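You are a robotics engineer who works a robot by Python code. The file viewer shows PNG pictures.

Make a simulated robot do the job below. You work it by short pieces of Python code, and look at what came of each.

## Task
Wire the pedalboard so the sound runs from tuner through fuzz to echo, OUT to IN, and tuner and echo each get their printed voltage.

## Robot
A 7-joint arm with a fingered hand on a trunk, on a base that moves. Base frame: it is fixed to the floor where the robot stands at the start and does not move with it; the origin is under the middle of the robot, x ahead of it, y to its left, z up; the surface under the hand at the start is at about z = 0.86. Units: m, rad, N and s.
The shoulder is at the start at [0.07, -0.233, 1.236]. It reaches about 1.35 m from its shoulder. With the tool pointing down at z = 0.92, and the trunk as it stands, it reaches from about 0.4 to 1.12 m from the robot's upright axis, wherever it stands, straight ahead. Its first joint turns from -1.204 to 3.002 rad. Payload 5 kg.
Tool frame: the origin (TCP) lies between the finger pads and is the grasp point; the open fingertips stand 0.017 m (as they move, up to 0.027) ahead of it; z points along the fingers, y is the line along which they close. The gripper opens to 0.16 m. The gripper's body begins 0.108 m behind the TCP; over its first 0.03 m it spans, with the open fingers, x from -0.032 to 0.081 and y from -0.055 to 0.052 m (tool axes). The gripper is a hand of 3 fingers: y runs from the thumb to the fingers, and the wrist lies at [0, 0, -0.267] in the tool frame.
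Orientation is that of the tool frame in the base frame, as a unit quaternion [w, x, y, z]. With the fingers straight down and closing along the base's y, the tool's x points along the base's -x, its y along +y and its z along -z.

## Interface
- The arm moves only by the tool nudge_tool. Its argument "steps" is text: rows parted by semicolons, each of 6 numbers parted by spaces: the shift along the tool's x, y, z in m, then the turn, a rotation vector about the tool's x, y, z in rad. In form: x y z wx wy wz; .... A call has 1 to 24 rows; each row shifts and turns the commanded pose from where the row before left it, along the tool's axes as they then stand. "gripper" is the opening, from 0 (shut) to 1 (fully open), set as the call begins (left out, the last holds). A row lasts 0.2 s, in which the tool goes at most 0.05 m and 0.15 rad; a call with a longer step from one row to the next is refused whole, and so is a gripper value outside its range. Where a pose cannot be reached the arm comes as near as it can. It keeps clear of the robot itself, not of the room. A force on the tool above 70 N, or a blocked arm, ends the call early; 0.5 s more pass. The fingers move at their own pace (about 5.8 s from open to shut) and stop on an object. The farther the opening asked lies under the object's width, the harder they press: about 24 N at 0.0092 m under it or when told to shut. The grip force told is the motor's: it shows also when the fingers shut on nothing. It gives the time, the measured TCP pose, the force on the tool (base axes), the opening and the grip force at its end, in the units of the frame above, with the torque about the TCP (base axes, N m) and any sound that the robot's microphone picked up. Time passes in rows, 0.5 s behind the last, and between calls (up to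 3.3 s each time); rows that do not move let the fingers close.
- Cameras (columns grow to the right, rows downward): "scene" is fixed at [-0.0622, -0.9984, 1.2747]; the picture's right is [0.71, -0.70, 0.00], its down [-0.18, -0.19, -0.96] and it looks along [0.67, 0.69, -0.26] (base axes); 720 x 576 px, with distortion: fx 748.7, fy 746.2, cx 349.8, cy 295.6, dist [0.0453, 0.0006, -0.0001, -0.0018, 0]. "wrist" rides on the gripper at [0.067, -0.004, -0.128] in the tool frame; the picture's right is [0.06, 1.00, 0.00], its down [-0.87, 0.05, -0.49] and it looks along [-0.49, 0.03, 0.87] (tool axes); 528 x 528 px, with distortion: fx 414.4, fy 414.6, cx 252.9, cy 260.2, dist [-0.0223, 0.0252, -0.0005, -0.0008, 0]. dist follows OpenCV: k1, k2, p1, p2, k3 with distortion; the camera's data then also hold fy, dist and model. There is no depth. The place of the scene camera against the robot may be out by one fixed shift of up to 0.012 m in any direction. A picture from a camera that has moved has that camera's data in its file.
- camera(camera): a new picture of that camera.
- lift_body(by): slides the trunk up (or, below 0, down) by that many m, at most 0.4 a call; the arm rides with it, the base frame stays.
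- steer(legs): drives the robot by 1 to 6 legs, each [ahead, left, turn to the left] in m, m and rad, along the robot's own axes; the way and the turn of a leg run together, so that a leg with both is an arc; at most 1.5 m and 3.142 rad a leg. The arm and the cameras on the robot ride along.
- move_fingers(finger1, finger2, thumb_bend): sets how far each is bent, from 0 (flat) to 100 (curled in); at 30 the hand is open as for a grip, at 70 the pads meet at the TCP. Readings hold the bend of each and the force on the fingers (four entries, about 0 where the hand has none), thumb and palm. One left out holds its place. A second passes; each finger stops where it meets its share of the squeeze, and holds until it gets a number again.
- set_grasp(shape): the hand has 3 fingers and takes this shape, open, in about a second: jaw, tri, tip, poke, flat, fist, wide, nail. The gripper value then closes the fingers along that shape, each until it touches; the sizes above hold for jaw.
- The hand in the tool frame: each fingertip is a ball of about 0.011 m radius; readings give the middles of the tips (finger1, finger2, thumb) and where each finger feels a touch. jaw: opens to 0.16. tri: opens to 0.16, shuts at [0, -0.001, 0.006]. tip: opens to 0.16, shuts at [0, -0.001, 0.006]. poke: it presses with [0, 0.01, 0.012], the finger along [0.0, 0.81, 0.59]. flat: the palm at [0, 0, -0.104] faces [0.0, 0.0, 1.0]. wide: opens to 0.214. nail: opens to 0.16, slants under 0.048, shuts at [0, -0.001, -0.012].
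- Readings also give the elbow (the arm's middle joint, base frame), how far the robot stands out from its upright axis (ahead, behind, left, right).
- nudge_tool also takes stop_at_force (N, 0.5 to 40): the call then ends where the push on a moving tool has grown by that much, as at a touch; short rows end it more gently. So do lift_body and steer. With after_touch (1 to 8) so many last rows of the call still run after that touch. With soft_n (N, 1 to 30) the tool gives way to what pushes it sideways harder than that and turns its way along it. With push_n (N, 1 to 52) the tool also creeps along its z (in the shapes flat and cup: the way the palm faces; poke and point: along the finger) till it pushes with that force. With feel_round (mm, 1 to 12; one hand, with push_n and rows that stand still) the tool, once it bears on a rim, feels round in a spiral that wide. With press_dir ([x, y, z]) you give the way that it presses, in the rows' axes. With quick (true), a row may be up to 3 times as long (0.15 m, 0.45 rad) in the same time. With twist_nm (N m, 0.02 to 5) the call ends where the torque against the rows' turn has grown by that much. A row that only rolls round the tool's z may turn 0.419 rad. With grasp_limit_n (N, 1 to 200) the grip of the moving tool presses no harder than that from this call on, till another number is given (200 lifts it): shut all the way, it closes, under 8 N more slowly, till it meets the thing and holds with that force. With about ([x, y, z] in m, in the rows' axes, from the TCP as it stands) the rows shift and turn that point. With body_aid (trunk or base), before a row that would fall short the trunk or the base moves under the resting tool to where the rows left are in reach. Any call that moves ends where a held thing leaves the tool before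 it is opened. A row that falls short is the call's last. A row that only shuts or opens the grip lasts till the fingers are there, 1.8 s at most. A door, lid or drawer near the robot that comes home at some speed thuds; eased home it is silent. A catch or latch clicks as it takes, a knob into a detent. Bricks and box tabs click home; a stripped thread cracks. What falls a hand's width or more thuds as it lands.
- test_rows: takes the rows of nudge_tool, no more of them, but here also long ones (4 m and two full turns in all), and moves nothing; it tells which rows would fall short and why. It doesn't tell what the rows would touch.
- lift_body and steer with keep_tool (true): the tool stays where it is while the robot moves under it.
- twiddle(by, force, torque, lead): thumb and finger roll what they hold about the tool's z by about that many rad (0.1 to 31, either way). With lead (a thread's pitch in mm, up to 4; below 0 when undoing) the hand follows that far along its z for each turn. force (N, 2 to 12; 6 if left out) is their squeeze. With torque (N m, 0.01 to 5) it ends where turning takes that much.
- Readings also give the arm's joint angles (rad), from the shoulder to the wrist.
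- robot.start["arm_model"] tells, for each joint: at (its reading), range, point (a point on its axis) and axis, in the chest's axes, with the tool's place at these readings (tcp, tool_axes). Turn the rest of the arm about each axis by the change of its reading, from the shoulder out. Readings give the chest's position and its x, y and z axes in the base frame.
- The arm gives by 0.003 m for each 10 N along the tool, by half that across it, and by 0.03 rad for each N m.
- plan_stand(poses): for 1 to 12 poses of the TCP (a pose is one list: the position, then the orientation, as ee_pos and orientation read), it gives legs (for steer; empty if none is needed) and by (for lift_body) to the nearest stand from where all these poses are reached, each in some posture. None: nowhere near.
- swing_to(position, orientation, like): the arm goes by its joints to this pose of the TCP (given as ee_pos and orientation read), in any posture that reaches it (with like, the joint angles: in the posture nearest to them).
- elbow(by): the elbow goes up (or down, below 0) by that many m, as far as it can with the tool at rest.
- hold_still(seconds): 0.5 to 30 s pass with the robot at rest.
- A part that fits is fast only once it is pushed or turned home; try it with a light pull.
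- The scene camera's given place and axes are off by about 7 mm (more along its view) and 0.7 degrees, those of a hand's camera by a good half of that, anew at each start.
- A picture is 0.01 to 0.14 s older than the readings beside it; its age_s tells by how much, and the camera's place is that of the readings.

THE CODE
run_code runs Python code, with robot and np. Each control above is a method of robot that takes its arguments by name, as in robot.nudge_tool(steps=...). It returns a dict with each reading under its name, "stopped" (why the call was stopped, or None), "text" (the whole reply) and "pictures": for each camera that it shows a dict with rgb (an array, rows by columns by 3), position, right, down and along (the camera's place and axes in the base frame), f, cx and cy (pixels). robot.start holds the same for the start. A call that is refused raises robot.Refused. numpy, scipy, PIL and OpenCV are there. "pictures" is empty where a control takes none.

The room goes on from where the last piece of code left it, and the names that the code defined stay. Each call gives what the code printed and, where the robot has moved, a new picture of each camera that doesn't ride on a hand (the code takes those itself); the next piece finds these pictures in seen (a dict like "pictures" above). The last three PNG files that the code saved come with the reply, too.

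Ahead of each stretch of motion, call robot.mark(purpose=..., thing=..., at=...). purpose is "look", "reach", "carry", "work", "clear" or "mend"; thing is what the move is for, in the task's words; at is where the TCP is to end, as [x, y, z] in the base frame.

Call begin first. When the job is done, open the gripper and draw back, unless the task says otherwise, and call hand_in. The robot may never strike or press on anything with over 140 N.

Request:
begin()

```text
The code runs in /workdir/runs/start0.
time_s: 0.0
ee_pos: [0.6652, -0.1971, 1.2041]
orientation: [-0.001, 0.0, 1.0, 0.001]
wrist_force: [-0.7, 0.4, -0.1]
torque: [-0.06, -0.02, 0.03]
finger_gap: 0.16
gripper_force: 0.1
shape: jaw
bend: [30.0, 30.0, 30.0]
finger forces: [0.1, 0.1, 0.1, 0.1, 0.0, 0.0]
fingertips: [[0.0154, 0.0896, 0.0078], [-0.0153, 0.0898, 0.007], [-0.0008, -0.0917, 0.0056]]
joint angles: [2.384, 0.646, -1.974, 1.948, -1.461, 0.625, 1.203]
elbow: [0.4033, -0.5453, 1.5666]
trunk travel left (down, up): [-0.626, 0.314]
robot x, y, heading: [-0.0003, 0.0019, -0.0]
stands out: [0.729, 0.28, 0.28, 0.642]
chest position: [0.0047, -0.0041, 1.2356]
chest axes: [[1.0, 0.0, -0.0039], [0.0, 1.0, 0.0038], [0.0039, -0.0038, 1.0]]
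at 0 s; pictures: scene
```

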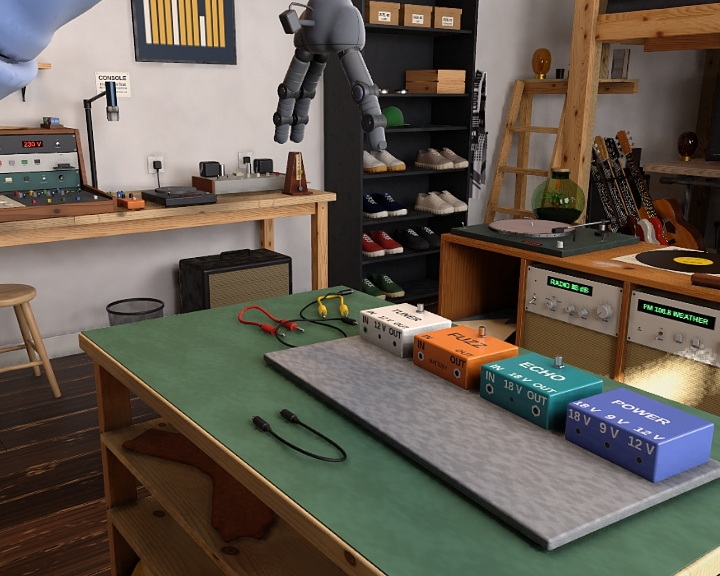

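```python
import numpy as np, cv2
from PIL import Image
print(robot.start.keys())
print(robot.start['arm_model'])
s=robot.camera(camera='scene'); w=robot.camera(camera='wrist')
print(s['text']); print(w['text'])
S0=s['pictures']['scene']; W0=w['pictures']['wrist']
for P in (S0,W0): print({k:v for k,v in P.items() if k!='rgb'})
Image.fromarray(W0['rgb']).resize((1056,1056),Image.LANCZOS).save('w0.png')
Image.fromarray(S0['rgb']).crop((220,270,480,480)).resize((1300,1050),Image.LANCZOS).save('s0a.png')
Image.fromarray(S0['rgb']).crop((350,280,720,500)).resize((1480,880),Image.LANCZOS).save('s0b.png')
```

```text
dict_keys(['stopped', 'text', 'time_s', 'ee_pos', 'orientation', 'wrist_force', 'torque', 'finger_gap', 'gripper_force', 'shape', 'bend', 'finger forces', 'fingertips', 'joint angles', 'elbow', 'trunk travel left (down, up)', 'robot x, y, heading', 'stands out', 'chest position', 'chest axes', 'pictures', 'arm_model'])
{'at': [2.38377, 0.6463, -1.97449, 1.94744, -1.46084, 0.62448, 1.2034], 'range': [[-1.15192, 2.96706], [-0.40143, 2.56563], [-2.56563, 2.56563], [0.03491, 2.51327], [-1.46608, 1.46608], [-2.00713, 2.00713], [-3.00197, 3.00197]], 'point': [[0.0652, -0.1406, 0.0013], [0.0652, -0.2285, 0.0017], [0.1572, -0.3296, 0.1001], [0.3971, -0.5378, 0.3348], [0.6027, -0.1653, 0.318], [0.6547, -0.1856, 0.2421], [0.6551, -0.186, 0.1871]], 'axis': [[0.0, -1.0, 0.0038], [0.729, -0.0026, -0.6845], [0.5464, -0.6, 0.5843], [-0.5085, 0.3167, 0.8007], [0.7529, -0.2877, 0.5919], [0.3595, 0.9331, -0.0036], [0.007, -0.0066, -1.0]], 'slides': [False, False, False, False, False, False, False], 'tcp': [0.6565, -0.1874, -0.0247], 'tool_axes': [[-1.0, 0.0003, -0.007], [0.0003, 1.0, -0.0066], [0.007, -0.0066, -1.0]]}
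taken
taken
{'position': array([-0.0622, -0.9984,  1.2747]), 'right': array([ 0.7146, -0.6995,  0.    ]), 'down': array([-0.1841, -0.188 , -0.9648]), 'along': array([ 0.6749,  0.6894, -0.2631]), 'f': 748.7, 'cx': 349.8, 'cy': 295.6, 'fy': 746.2, 'dist': array([ 0.0453,  0.0006, -0.0001, -0.0018,  0.    ]), 'model': 'radial', 'age_s': 0.063}
{'position': array([ 0.601 , -0.1999,  1.3292]), 'right': array([-0.0622,  0.9981,  0.0014]), 'down': array([0.8697, 0.0535, 0.4908]), 'along': array([ 0.4897,  0.0317, -0.8713]), 'f': 414.4, 'cx': 252.9, 'cy': 260.2, 'fy': 414.6, 'dist': array([-0.0223,  0.0252, -0.0005, -0.0008,  0.    ]), 'model': 'radial', 'age_s': 0.094}
at 0 s; pictures: w0.png, s0a.png, s0b.png
```

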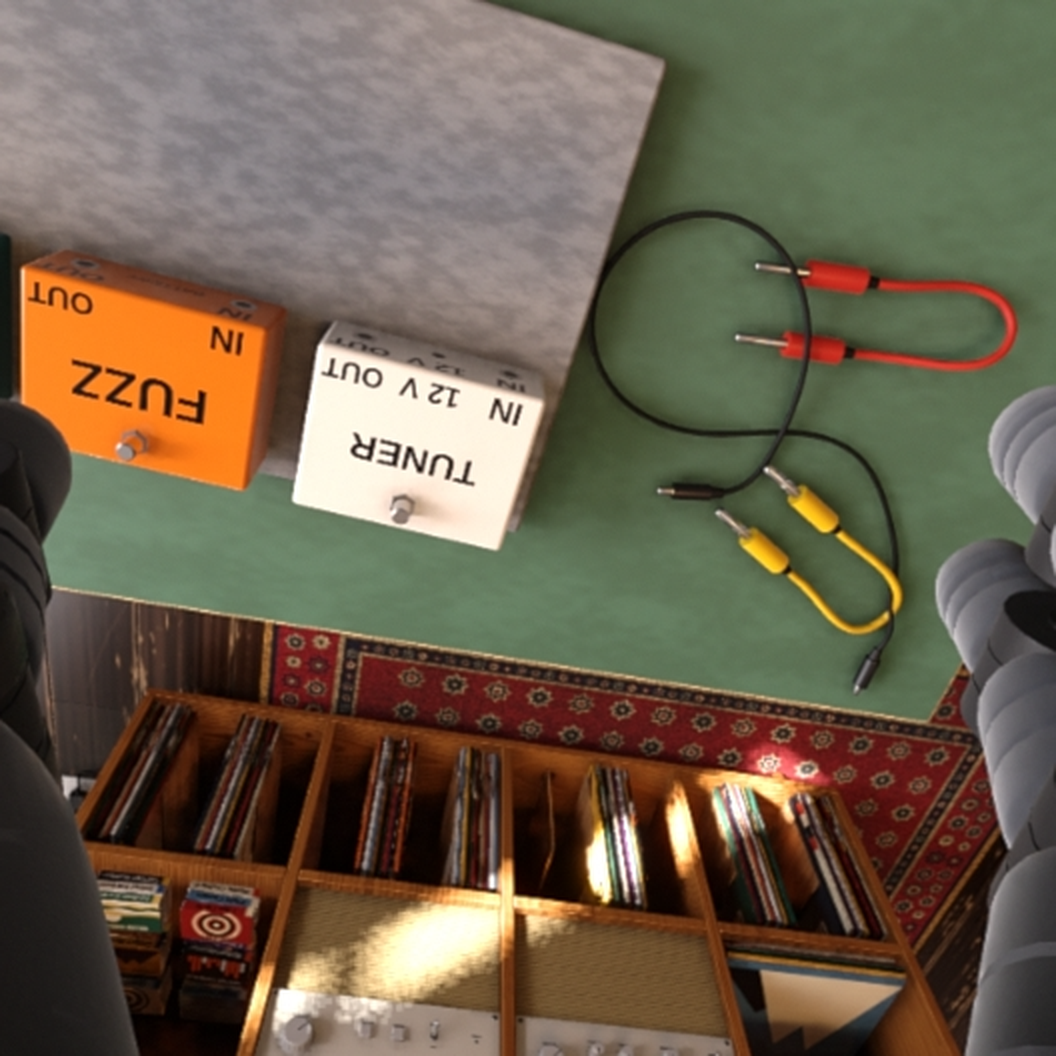

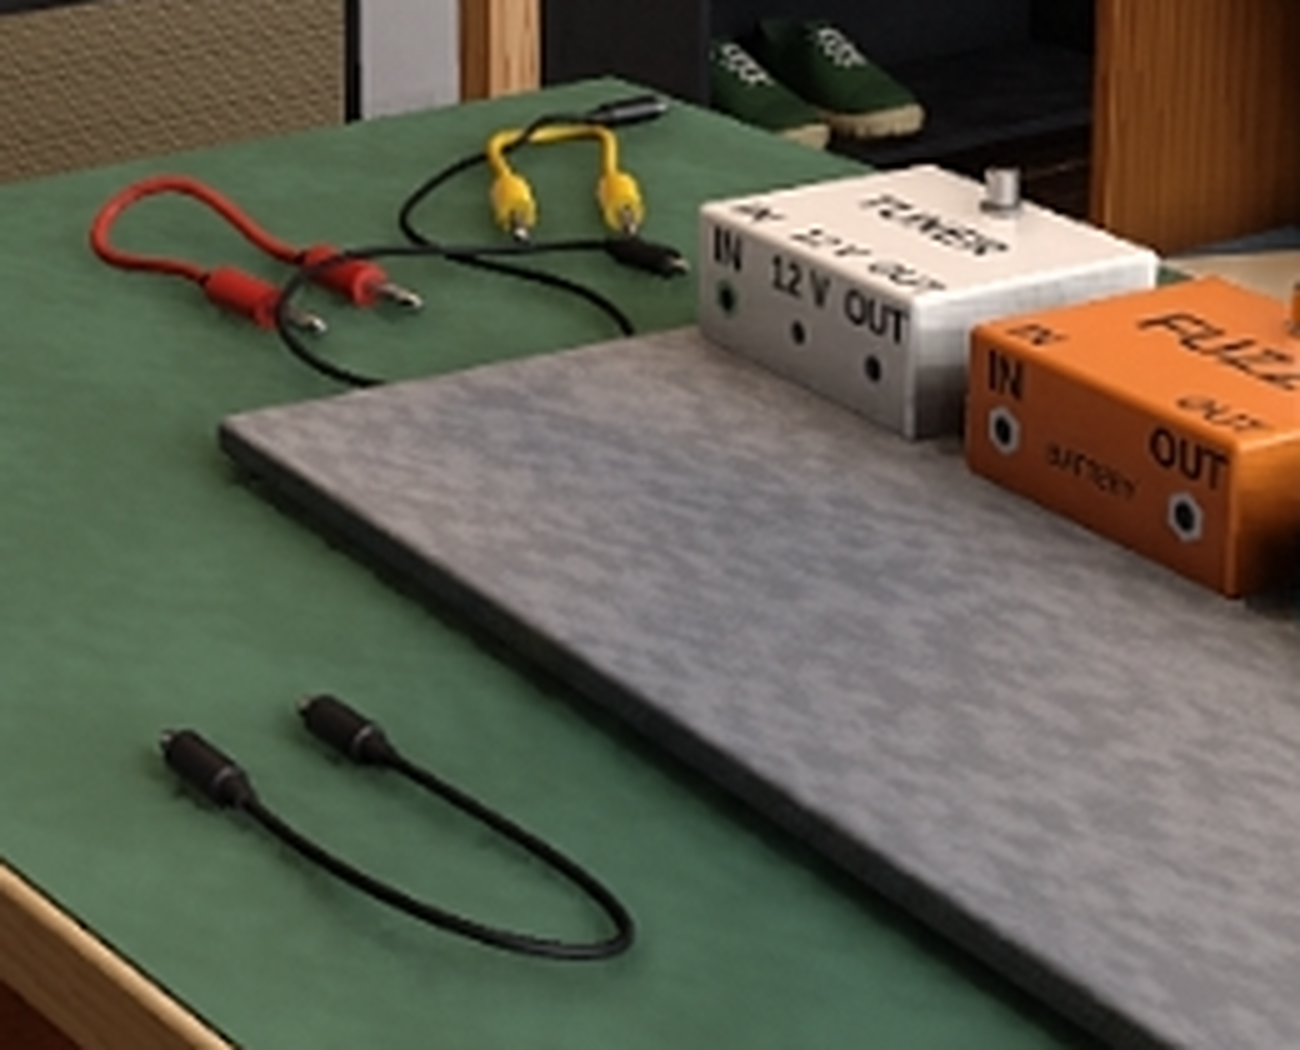

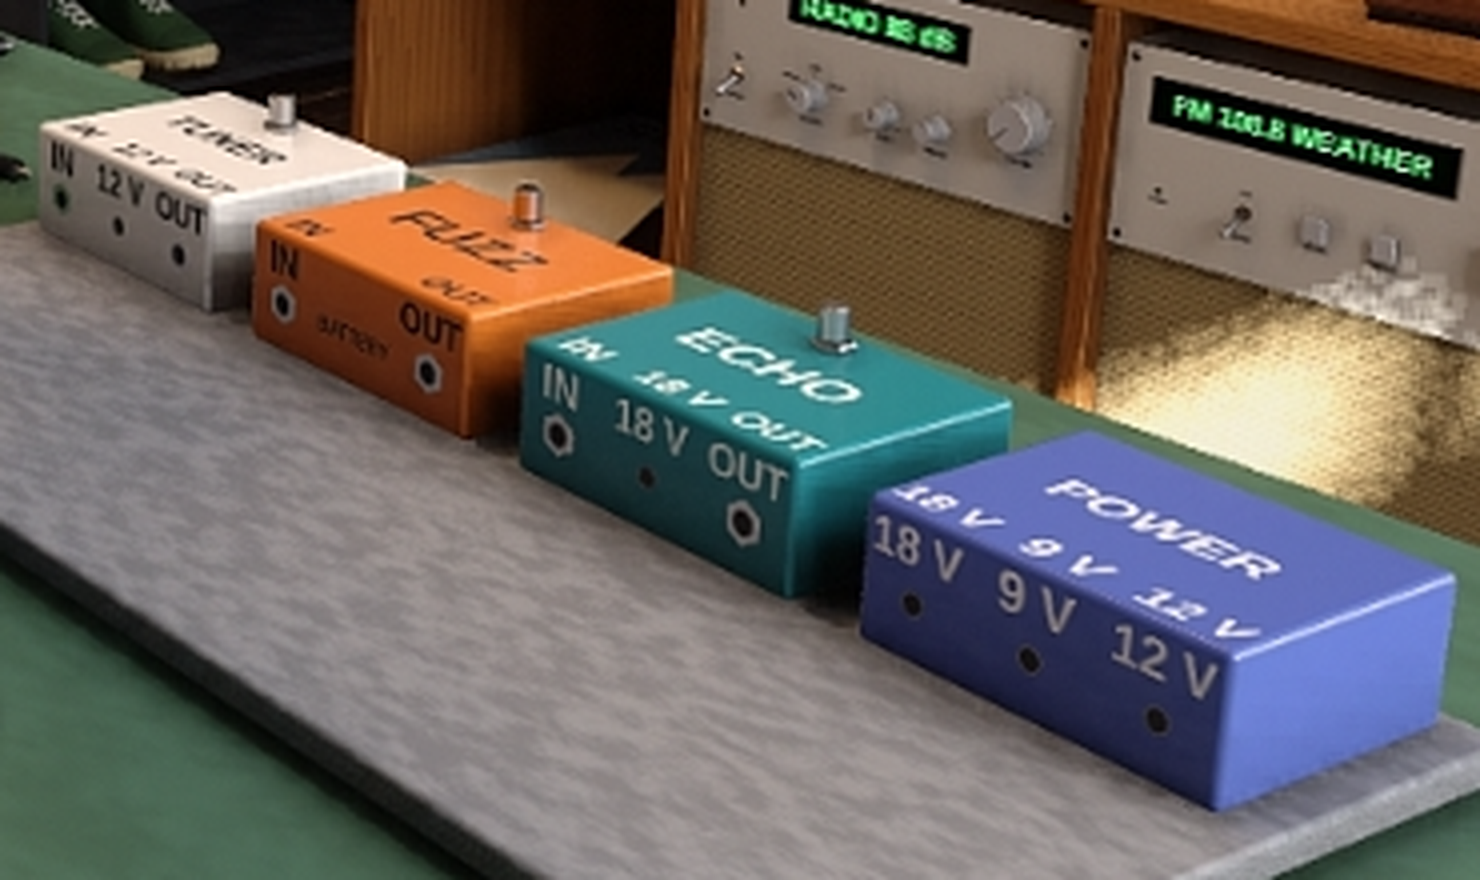

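```python
from scipy.spatial.transform import Rotation as Rot
from scipy.optimize import least_squares
np.set_printoptions(precision=4,suppress=True,linewidth=160)
def Kof(P): return np.array([[P['f'],0,P['cx']],[0,P['fy'],P['cy']],[0,0,1.]])
def Rof(P): return np.array([P['right'],P['down'],P['along']]).T
def ray(P,uv):
    x=cv2.undistortPoints(np.array([[uv]],float),Kof(P),np.array(P['dist'],float))[0,0]
    d=Rof(P)@np.array([x[0],x[1],1]); return np.array(P['position']),d/np.linalg.norm(d)
def onz(P,uv,z):
    o,d=ray(P,uv); return o+d*(z-o[2])/d[2]
def proj(P,X):
    X=np.atleast_2d(X); Xc=(X-P['position'])@Rof(P)
    return cv2.projectPoints(Xc,np.zeros(3),np.zeros(3),Kof(P),np.array(P['dist'],float))[0][:,0]
def tri(obs):
    A=np.zeros((3,3));b=np.zeros(3);rs=[ray(P,uv) for P,uv in obs]
    for o,d in rs:
        M=np.eye(3)-np.outer(d,d);A+=M;b+=M@o
    X=np.linalg.solve(A,b)
    return X,[round(float(np.linalg.norm(np.cross(X-o,d)))*1000,1) for o,d in rs]
def crop(P,box,sc,name,grid=10,gam=1.0,pts=None):
    x0,y0,x1,y1=box
    im=P['rgb'].astype(np.float32)
    im=(255*(np.clip(im,0,255)/255)**gam).astype(np.uint8)
    M=np.array([[sc,0,-x0*sc],[0,sc,-y0*sc]],float)
    im=cv2.warpAffine(im,M,(int((x1-x0)*sc),int((y1-y0)*sc)),flags=cv2.INTER_CUBIC)
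    if grid:
        for x in range((x0//grid+1)*grid,x1,grid):
            X=int((x-x0)*sc); cv2.line(im,(X,0),(X,8),(255,255,0),1); cv2.putText(im,str(x),(X-14,22),0,0.42,(255,255,0),1)
        for y in range((y0//grid+1)*grid,y1,grid):
            Y=int((y-y0)*sc); cv2.line(im,(0,Y),(8,Y),(255,255,0),1); cv2.putText(im,str(y),(10,Y+4),0,0.42,(255,255,0),1)
    if pts is not None:
        for p in pts: cv2.drawMarker(im,(int(round((p[0]-x0)*sc)),int(round((p[1]-y0)*sc))),(255,0,255),cv2.MARKER_CROSS,9,1)
    Image.fromarray(im).save(name); return im
def avg(cam,n=6):
    Ps=[robot.camera(camera=cam)['pictures'][cam] for i in range(n)]
    P=dict(Ps[-1]); P['rgb']=np.mean([p['rgb'].astype(np.float32) for p in Ps],0)
    P['sd']=float(np.std([p['rgb'].astype(np.float32) for p in Ps],0).mean())
    return P
S0=avg('scene');W0=avg('wrist'); print(S0['sd'],W0['sd'])
crop(S0,(350,295,530,400),8,'a.png')
crop(W0,(0,110,290,290),5,'b.png')
crop(S0,(470,340,720,495),6,'c.png')
```

```text
0.6609950661659241 5.361403942108154
at 0 s; pictures: a.png, b.png, c.png
```

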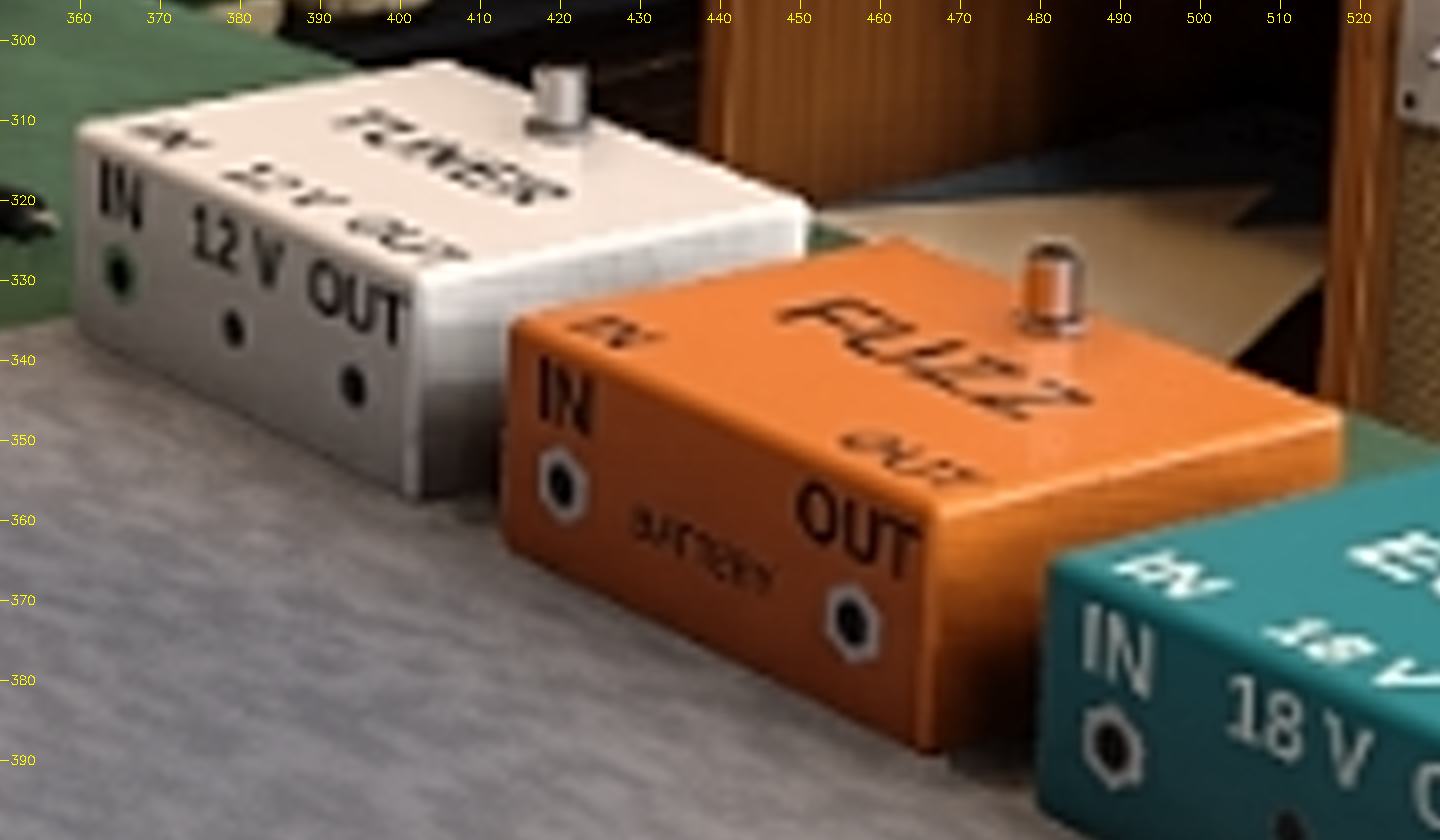

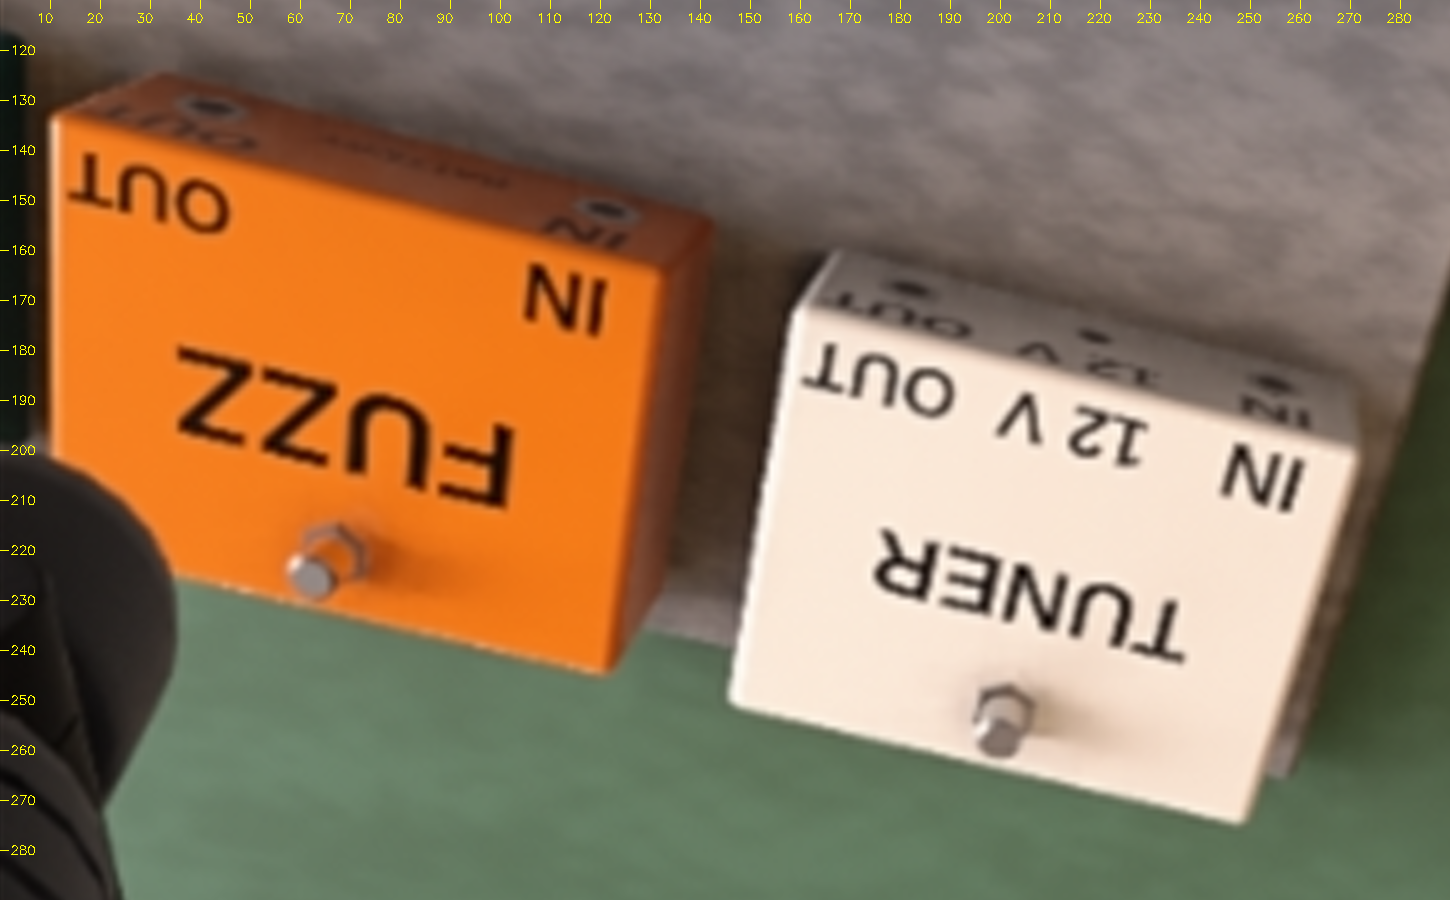

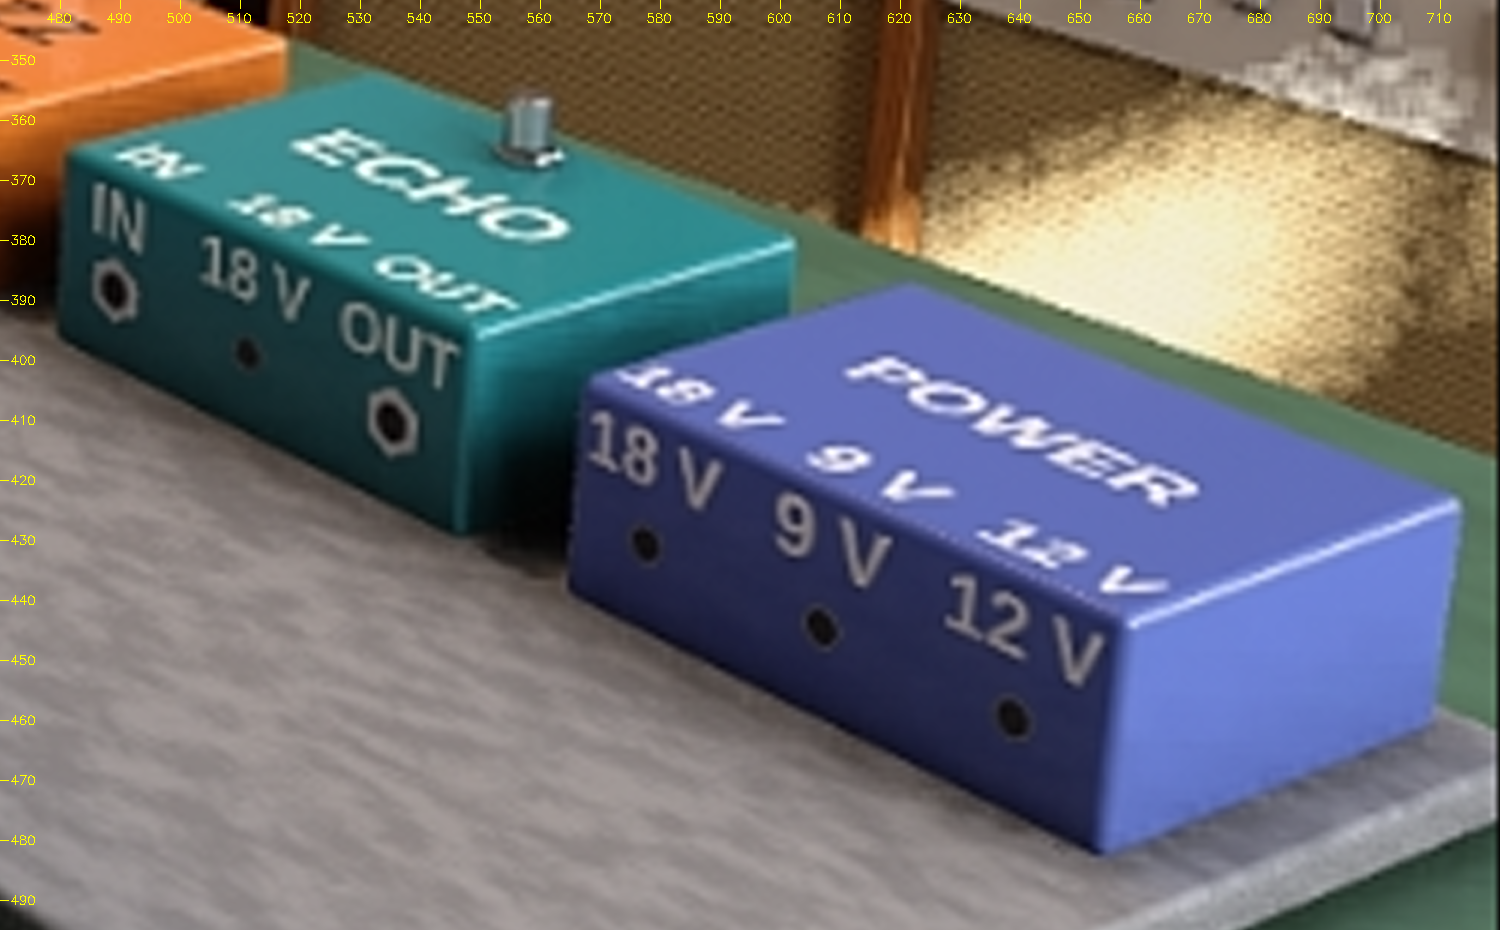

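```python
pairs={'tIN':((365,329.2),(254.7,186.6)),'t12':((379.2,336.1),(219,177.2)),'tOUT':((394.2,343.3),(182.5,167.7)),
'fIN':((420.3,355.8),(121.3,151.8)),'fOUT':((456.6,372.8),(41.6,131.2)),
'tTL':((359.8,310.8),(271.8,200.5)),'tTR':((402,330),(158.2,171.2)),'tBR':((451.3,320.4),(145.5,250.5)),'tBL':((405.5,302.3),(249,275)),
'fTL':((413.6,334.7),(133,164)),'fTR':((466.8,359),(10.5,133)),'fBL':((462,324.5),(122,245)),
'tsw':((420.1,303.8),(200,257.5)),'fsw':((481.8,326.6),(62,225)),
'bc':((264,354.3),(332,30.5))}
for k,(a,b) in pairs.items(): print(k,*tri([(S0,a),(W0,b)]))
crop(W0,(280,90,520,360),4,'a.png')
crop(S0,(230,280,370,365),10,'b.png')
crop(S0,(240,395,360,470),10,'c.png',gam=0.7)
```

```text
tIN [ 0.7542 -0.1917  0.9041] [5.6, 5.6]
t12 [ 0.7465 -0.2303  0.9031] [5.7, 5.7]
tOUT [ 0.7389 -0.2691  0.9022] [5.8, 5.8]
fIN [ 0.726  -0.3323  0.9013] [5.7, 5.7]
fOUT [ 0.7098 -0.4114  0.9008] [5.5, 5.5]
tTL [ 0.7591 -0.1742  0.9303] [6.1, 6.1]
tTR [ 0.735  -0.2887  0.929 ] [5.1, 5.1]
tBR [ 0.8276 -0.3082  0.9272] [6.1, 6.1]
tBL [ 0.8508 -0.1922  0.9292] [6.0, 6.0]
fTL [ 0.7304 -0.3142  0.9281] [6.2, 6.2]
fTR [ 0.7072 -0.4294  0.926 ] [5.6, 5.6]
fBL [ 0.822  -0.3334  0.9273] [5.9, 5.9]
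tsw [ 0.8242 -0.2464  0.9425] [6.3, 6.3]
fsw [ 0.7949 -0.3889  0.9421] [6.3, 6.3]
bc [ 0.6014 -0.1271  0.8848] [3.6, 3.6]
at 0 s; pictures: a.png, b.png, c.png
```

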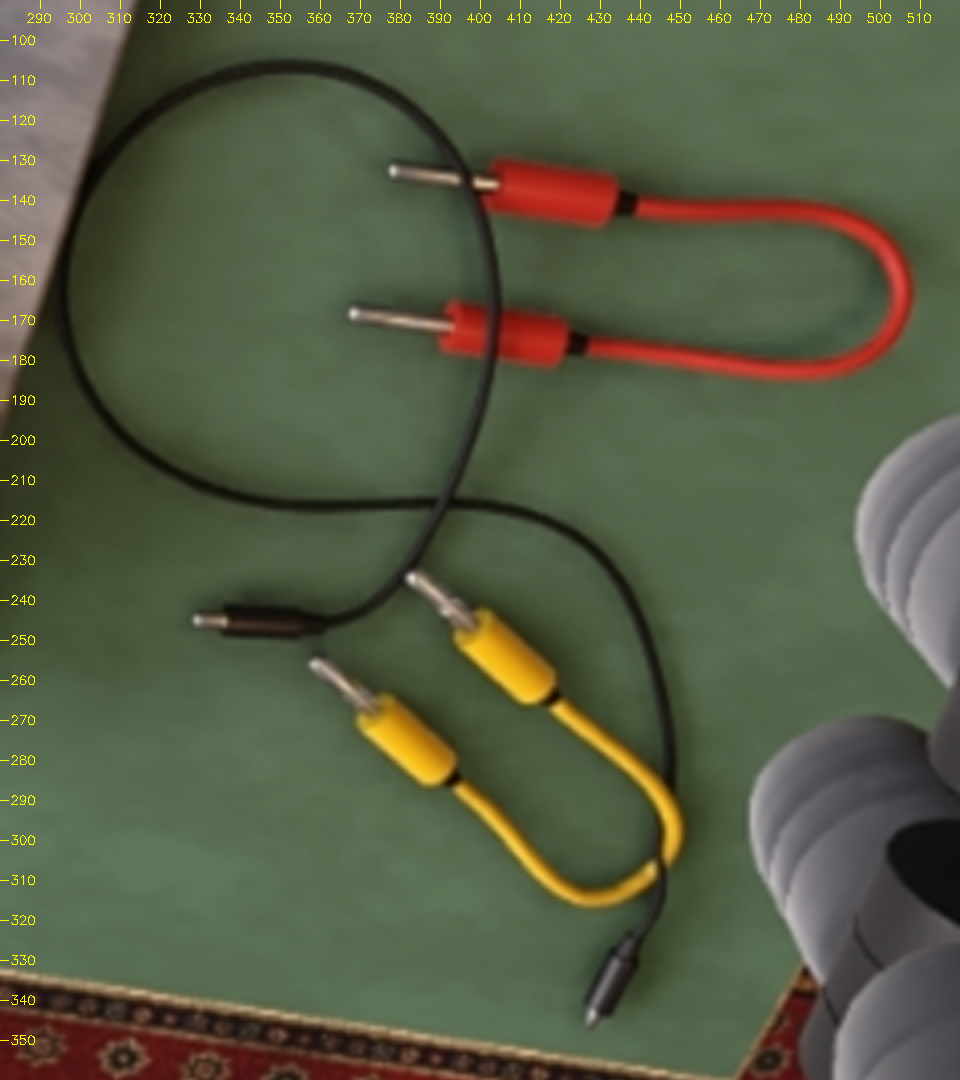

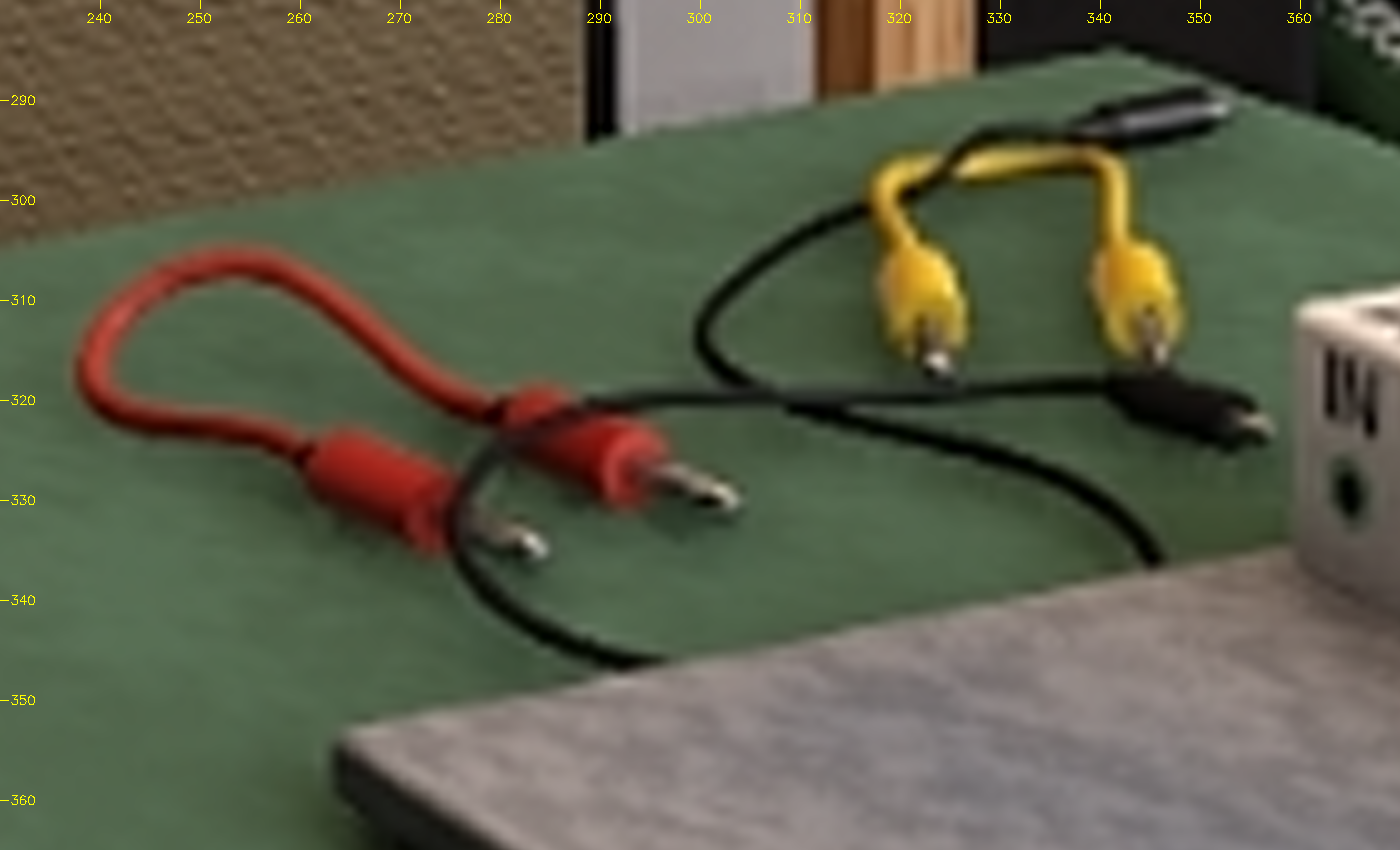

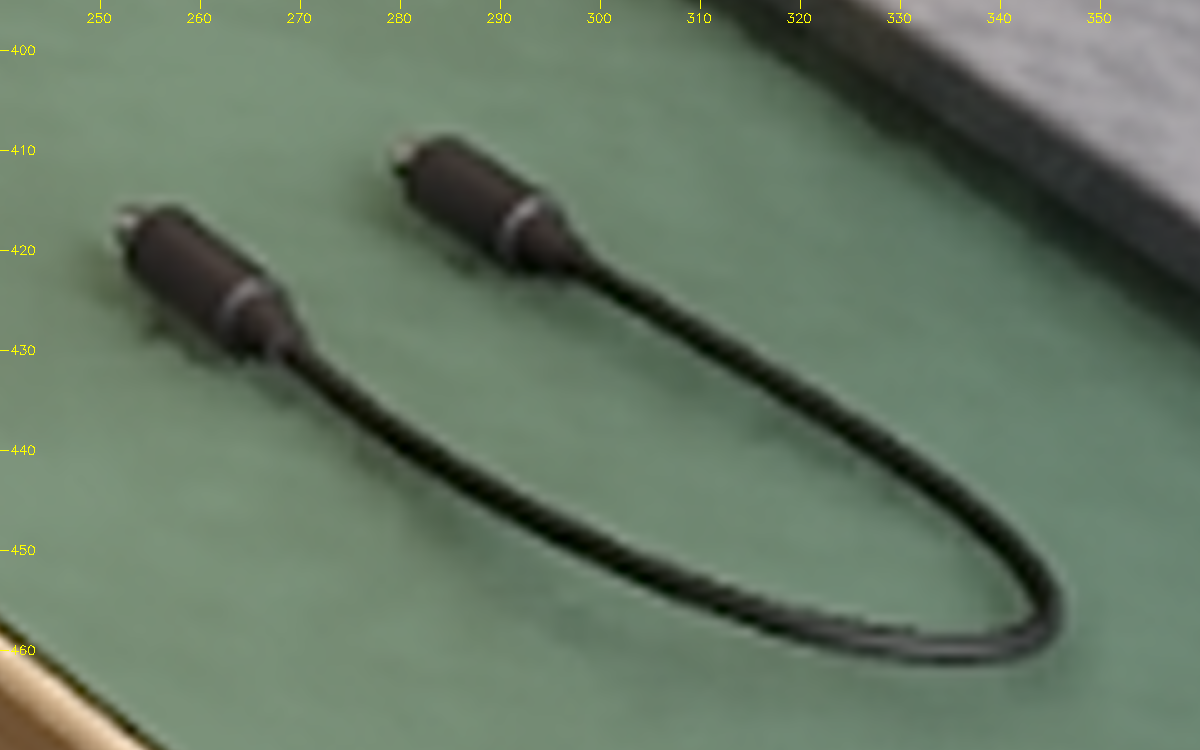

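```python
pairs2={'r1tip':((283.5,334.3),(378,132.8)),'r2tip':((303,329.7),(368,168.3)),
'r1rear':((260.3,325.4),(436.5,141)),'r2rear':((279.5,321),(424.5,176)),
'y1tip':((323.8,316.2),(383,234.5)),'y2tip':((345.8,315),(359,256)),
'k1tip':((356.5,323),(329,245.2)),'k2tip':((352.5,290.3),(427.5,345.5)),'tc':((341.5,284.8),(464,360))}
for k,(a,b) in pairs2.items(): print(k,*tri([(S0,a),(W0,b)]),onz(W0,b,0.867),onz(S0,a,0.867))
for n,uv in dict(s1tip=(252.5,417.3),s1rear=(269,430),s2tip=(280,410.5),s2rear=(298,421.3),bend=(343,458)).items(): print(n,onz(S0,uv,0.866))
def L(P,pts,z):
    X=np.array([onz(P,p,z) for p in pts]); return np.linalg.norm(np.diff(X,axis=0),axis=1).sum()
print('red pin',L(W0,[(367,168),(392,171.5)],.868),'body',L(W0,[(392,171.5),(421,175.5)],.868),'dia',L(W0,[(412,167.5),(410,181)],.868),'cable',L(W0,[(439,141.5),(480,142.5),(495,146),(503,154),(505.5,164),(502,175),(493,181),(478,183),(427,176.5)],.865))
print('yel cable',L(W0,[(419,265.5),(440,283),(448,295),(446,305),(438,312),(428,315),(419,311),(408,298),(394,285.5)],.865))
print('k pin',L(W0,[(328,245),(336,245)],.866),'body',L(W0,[(336,245),(356,245.5)],.866),'dia',L(W0,[(345,241.3),(345,249.7)],.866))
print('k cable',L(W0,[(361,246),(372,243),(382,233),(392,215),(400,193),(403.5,170),(402,150),(396,133),(385,118),(370,109),(353,106),(335,109),(318,118),(304,134),(296,155),(297,175),(305,193),(320,207),(340,214),(360,216),(395,215.5),(415,219),(430,228),(439,243),(445,265),(447.5,285),(445,305),(444,317),(439,325)],.865))
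print('short',L(S0,[(269,430),(280,439),(295,448),(310,454.5),(325,459),(337,460),(343,458.5),(345,455),(341,449),(330,440),(315,431),(298,421.3)],.863))
for n,uv in dict(a=(264,354.3),b=(548,543),c=(720,464),tab1=(80,333),tab2=(385,576)).items(): print(n,onz(S0,uv,0.875))
for n,uv in dict(tIN=(365,329.2),t12=(379.2,336.1),tOUT=(394.2,343.3),fIN=(420.3,355.8),fOUT=(456.6,372.8),eIN=(489,388.3),e18=(511.2,398.9),eOUT=(535.3,410.4),p18=(577.6,430.7),p9=(607,444.6),p12=(639,459.7)).items(): print(n,onz(S0,uv,0.897))
```

```text
r1tip [ 0.6927 -0.063   0.8809] [3.7, 3.7] [ 0.6927 -0.0562  0.867 ] [ 0.7219 -0.0328  0.867 ]
r2tip [ 0.7321 -0.0663  0.8806] [4.3, 4.3] [ 0.7327 -0.0594  0.867 ] [ 0.7632 -0.0368  0.867 ]
r1rear [0.6961 0.0023 0.8813] [2.4, 2.4] [0.6973 0.0105 0.867 ] [0.7249 0.0363 0.867 ]
r2rear [ 0.7355 -0.0008  0.8813] [3.1, 3.1] [0.7374 0.0077 0.867 ] [0.7667 0.033  0.867 ]
y1tip [ 0.8118 -0.0319  0.8802] [4.4, 4.4] [ 0.8144 -0.0242  0.867 ] [ 0.8454 -0.0014  0.867 ]
y2tip [ 0.8435 -0.0557  0.8804] [5.1, 5.1] [ 0.8463 -0.0483  0.867 ] [ 0.8804 -0.0247  0.867 ]
k1tip [ 0.8331 -0.094   0.8758] [4.9, 4.9] [ 0.8333 -0.089   0.867 ] [ 0.859  -0.0749  0.867 ]
k2tip [0.9848 0.0711 0.8766] [5.7, 5.7] [0.9875 0.0798 0.867 ] [1.0178 0.0966 0.867 ]
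tc [1.014  0.1356 0.8713] [6.5, 6.5] [1.012  0.1421 0.867 ] [1.0336 0.1469 0.867 ]
s1tip [ 0.4752 -0.2693  0.866 ]
s1rear [ 0.4668 -0.314   0.866 ]
s2tip [ 0.5141 -0.2776  0.866 ]
s2rear [ 0.5092 -0.32    0.866 ]
bend [ 0.4813 -0.4321  0.866 ]
red pin 0.02952402149237253 body 0.034600321085039756 dia 0.01594948511906171 cable 0.19548037439793425
yel cable 0.18804140918860573
k pin 0.010093524442547123 body 0.02535735206229828 dia 0.011975181602975364
k cable 0.6843405636792796
short 0.2506402897970413
a [ 0.6203 -0.1083  0.875 ]
b [ 0.49   -0.6932  0.875 ]
c [ 0.7595 -0.7435  0.875 ]
tab1 [0.4648 0.1966 0.875 ]
tab2 [ 0.3479 -0.6225  0.875 ]
tIN [ 0.777  -0.1769  0.897 ]
t12 [ 0.7675 -0.2181  0.897 ]
tOUT [ 0.7583 -0.2589  0.897 ]
fIN [ 0.7436 -0.3244  0.897 ]
fOUT [ 0.7266 -0.4048  0.897 ]
eIN [ 0.7122 -0.4693  0.897 ]
e18 [ 0.7032 -0.5097  0.897 ]
eOUT [ 0.6942 -0.5504  0.897 ]
p18 [ 0.6796 -0.6151  0.897 ]
p9 [ 0.671  -0.6553  0.897 ]
p12 [ 0.6625 -0.6955  0.897 ]
at 0 s; pictures: none, as the robot has not moved
```

```python
crop(S0,(255,0,405,165),6,'a.png',gam=0.7)
def Rq(q): return Rot.from_quat([q[1],q[2],q[3],q[0]]).as_matrix()
def qR(R):
    q=Rot.from_matrix(R).as_quat(); return [q[3],q[0],q[1],q[2]]
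Rdown=np.diag([-1.,1,-1])
def Rt(yaw,pitch=0,roll=0):
    # yaw: heading of tool -x (deg); pitch>0: fingers swing toward the heading (hand leans back)
    return Rot.from_euler('z',yaw,degrees=True).as_matrix()@Rot.from_euler('y',-pitch,degrees=True).as_matrix()@Rot.from_euler('x',roll,degrees=True).as_matrix()@Rdown
def rowstr(p,R,poses):
    out=[]
    for p2,R2 in poses:
        d=R.T@(np.array(p2)-p); w=Rot.from_matrix(R.T@R2).as_rotvec()
        out.append(' '.join('%.6f'%v for v in (*d,*w))); p,R=np.array(p2),R2
    return '; '.join(out)
p0=np.array(robot.start['ee_pos']);R0=Rq(robot.start['orientation'])
for n,p,y in [('K1',(0.833,-0.07,0.88),-90),('red',(0.695,-0.015,0.88),-94),('yel',(0.85,0.0,0.88),-140),('K2',(0.97,0.08,0.88),-18),('short',(0.47,-0.29,0.88),80),('t12',(0.72,-0.23,0.9),-12),('p12',(0.63,-0.69,0.9),-12)]:
    r=robot.test_rows(steps=rowstr(p0,R0,[(p,Rt(y))])); print(n,r['text'])
print(r.keys())
```

```text
K1 every row is in reach
fingertips at the last pose, as now bent (base frame): [[0.923, -0.054, 0.874], [0.923, -0.084, 0.874], [0.741, -0.069, 0.875]]
red would fall short: row 1 (row 1: joint 5, 7 at its end (1 is at the shoulder); short by 0.016 m and 0.07 rad; another posture of the arm reaches the last pose; with body_aid the robot looks for a place from which the rows are in reach)
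fingertips at the last pose, as now bent (base frame): [[0.786, -0.005, 0.873], [0.784, -0.035, 0.873], [0.603, -0.007, 0.875]]
yel would fall short: row 1 (row 1: joint 5, 7 at its end (1 is at the shoulder); short by 0.111 m and 0.646 rad; another posture of the arm reaches the last pose; with body_aid the robot looks for a place from which the rows are in reach)
fingertips at the last pose, as now bent (base frame): [[0.92, -0.058, 0.874], [0.897, -0.077, 0.874], [0.791, 0.072, 0.875]]
K2 every row is in reach
fingertips at the last pose, as now bent (base frame): [[0.984, 0.171, 0.874], [1.012, 0.162, 0.874], [0.942, -0.006, 0.876]]
short every row is in reach
fingertips at the last pose, as now bent (base frame): [[0.379, -0.288, 0.873], [0.384, -0.258, 0.873], [0.561, -0.305, 0.876]]
t12 every row is in reach
fingertips at the last pose, as now bent (base frame): [[0.724, -0.138, 0.894], [0.754, -0.144, 0.894], [0.701, -0.319, 0.896]]
p12 every row is in reach
fingertips at the last pose, as now bent (base frame): [[0.634, -0.598, 0.894], [0.663, -0.604, 0.894], [0.611, -0.779, 0.897]]
dict_keys(['stopped', 'text', 'every row is in reach', 'fingertips at the last pose, as now bent (base frame)', 'pictures'])
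at 0 s; pictures: scene, a.png
```

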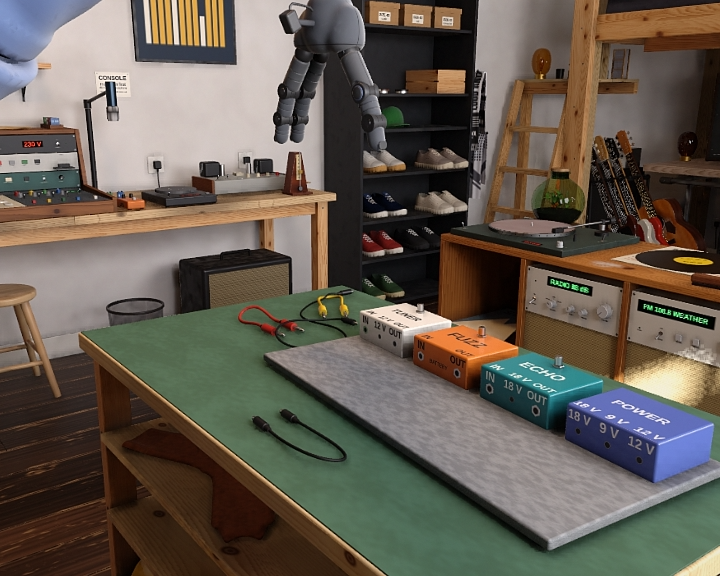

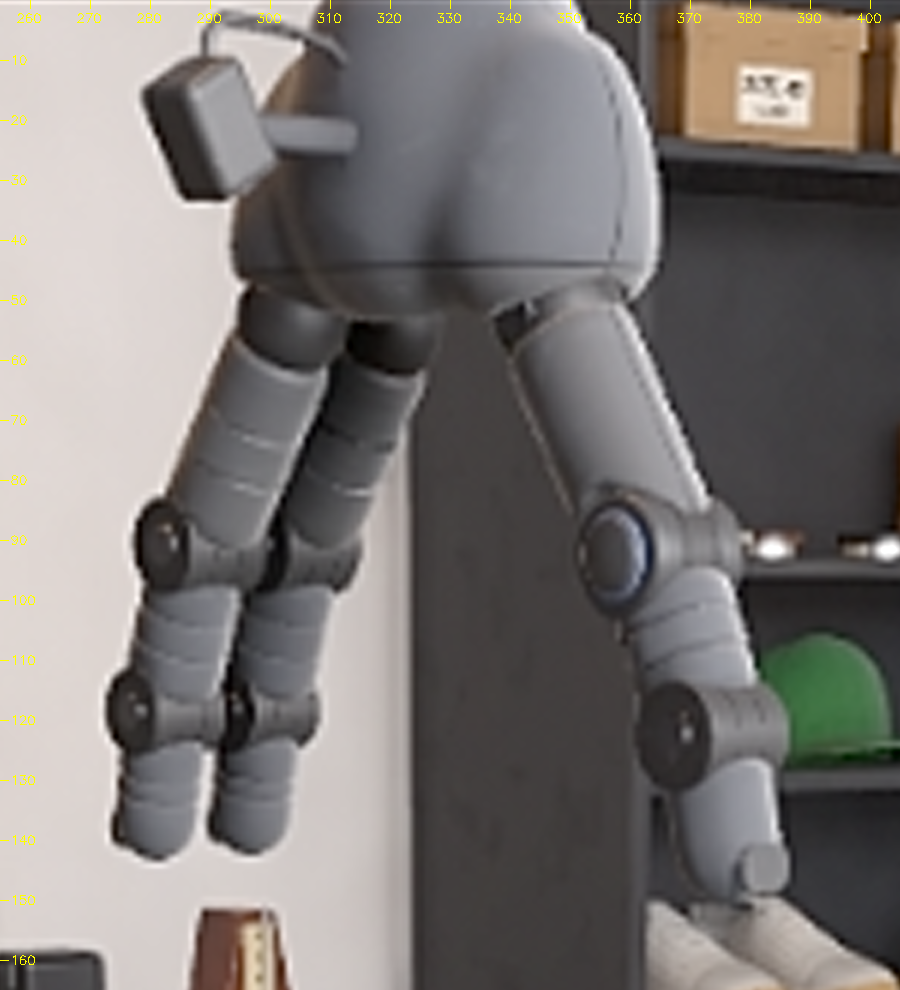

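```python
class St: pass
st=St(); st.p=np.array([0.6652,-0.1971,1.2041]); st.R=R0.copy(); st.last=robot.start; LOG=[]
def brief(r):
    R=Rq(r['orientation']); e=Rot.from_matrix(R@Rdown).as_euler('ZYX',degrees=True)
    print('t',r['time_s'],'p',r['ee_pos'],'ypr',np.round([e[0],-e[1],e[2]],2),'F',r['wrist_force'],'T',r['torque'],'gap',r['finger_gap'],'gf',r['gripper_force'],'stop',r['stopped'])
    known={'stopped','text','time_s','ee_pos','orientation','wrist_force','torque','finger_gap','gripper_force','shape','bend','finger forces','fingertips','joint angles','elbow','trunk travel left (down, up)','robot x, y, heading','stands out','chest position','chest axes','pictures'}
    print('   tips',r.get('fingertips'),'ff',r.get('finger forces'),'q',r.get('joint angles'))
    for k in r:
        if k not in known: print('   ',k,':',r[k])
def interp(p,R,p2,R2,dl=0.04,da=0.13,n=None):
    p2=np.array(p2,float); w=Rot.from_matrix(R.T@R2).as_rotvec()
    if n is None: n=max(1,int(np.ceil(max(np.linalg.norm(p2-p)/dl,np.linalg.norm(w)/da))))
    return [(p+(p2-p)*i/n,R@Rot.from_rotvec(w*i/n).as_matrix()) for i in range(1,n+1)]
def run(poses,quiet=False,**kw):
    r=robot.nudge_tool(steps=rowstr(st.p,st.R,poses),**kw)
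    st.p,st.R=np.array(poses[-1][0]),poses[-1][1]; st.last=r; LOG.append(r)
    if r['stopped'] or any(k in kw for k in('push_n','soft_n')):
        st.p=np.array(r['ee_pos']); st.R=Rq(r['orientation'])
    if not quiet: brief(r)
    return r
def path(*wps,dl=0.04,da=0.13):
    p,R=st.p,st.R; out=[]
    for w in wps:
        R2=R if w[1] is None else w[1]
        out+=interp(p,R,w[0],R2,w[2] if len(w)>2 else dl,da); p,R=out[-1]
    return out
SN={}
def snap(name,n=6):
    W=avg('wrist',n); S=avg('scene',2)
    W['tp']=np.array(st.last['ee_pos']); W['tR']=Rq(st.last['orientation']); W['tips']=np.array(st.last['fingertips'])
    SN[name]=(W,S); return W,S
W0['tp']=p0;W0['tR']=R0;W0['tips']=np.array(robot.start['fingertips']);SN['0']=(W0,S0)
robot.mark(purpose='reach',thing='plug of the long power lead',at=[0.833,-0.07,0.875])
r=robot.set_grasp(shape='nail'); print(r['text'])
r=run(path(([0.77,-0.09,1.05],Rt(-60))),gripper=0.17); print(r['text'])
W,S=snap('1')
crop(W,(0,0,528,528),2,'a.png',grid=20)
u=proj(S,st.p)[0].astype(int); crop(S,(u[0]-70,u[1]-110,u[0]+70,u[1]+30),7,'b.png',gam=0.7)
```

```text
time_s: 0.9
ee_pos: [0.665, -0.1969, 1.2037]
orientation: [-0.002, 0.0, 1.0, 0.001]
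wrist_force: [-0.2, -0.2, -0.4]
torque: [-0.01, 0.0, -0.01]
finger_gap: 0.16
gripper_force: 0.1
shape: nail
bend: [30.0, 30.0, 30.0]
finger forces: [0.1, 0.0, 0.0, 0.0, 0.1, 0.0]
fingertips: [[0.0154, 0.0896, 0.0078], [-0.0153, 0.0898, 0.007], [-0.0008, -0.0917, 0.0056]]
joint angles: [2.382, 0.648, -1.974, 1.948, -1.461, 0.625, 1.204]
elbow: [0.4033, -0.5453, 1.5666]
trunk travel left (down, up): [-0.626, 0.314]
robot x, y, heading: [-0.0003, 0.0019, -0.0]
stands out: [0.729, 0.28, 0.28, 0.642]
chest position: [0.0047, -0.0041, 1.2356]
chest axes: [[1.0, 0.0, -0.0039], [0.0, 1.0, 0.0038], [0.0039, -0.0038, 1.0]]
t 3.2 p [0.7706, -0.0887, 1.0507] ypr [-60.1   -0.06   0.1 ] F [0.2, 0.0, 0.1] T [0.04, -0.02, 0.01] gap 0.04 gf 0.0 stop None
   tips [[0.0145, 0.0248, -0.0112], [-0.0151, 0.0236, -0.0123], [-0.0007, -0.031, -0.0128]] ff [0.0, 0.1, 0.0, 0.1, 0.1, 0.0] q [2.173, 0.414, -2.089, 1.768, -1.213, 0.48, 2.347]
    joints allow a turn about the tool's z of : [0.698, -5.411]
time_s: 3.2
ee_pos: [0.7706, -0.0887, 1.0507]
orientation: [0.0, 0.501, 0.866, 0.001]
wrist_force: [0.2, 0.0, 0.1]
torque: [0.04, -0.02, 0.01]
finger_gap: 0.04
gripper_force: 0.0
shape: nail
bend: [68.0, 68.0, 50.0]
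finger forces: [0.0, 0.1, 0.0, 0.1, 0.1, 0.0]
fingertips: [[0.0145, 0.0248, -0.0112], [-0.0151, 0.0236, -0.0123], [-0.0007, -0.031, -0.0128]]
joint angles: [2.173, 0.414, -2.089, 1.768, -1.213, 0.48, 2.347]
elbow: [0.5142, -0.4284, 1.521]
joints allow a turn about the tool's z of: [0.698, -5.411]
trunk travel left (down, up): [-0.626, 0.314]
robot x, y, heading: [-0.0003, 0.0019, -0.0]
stands out: [0.86, 0.28, 0.28, 0.525]
chest position: [0.0061, -0.0033, 1.2359]
chest axes: [[1.0, -0.0002, -0.0052], [0.0002, 1.0, 0.0026], [0.0052, -0.0026, 1.0]]
at 3 s; pictures: scene, a.png, b.png
```

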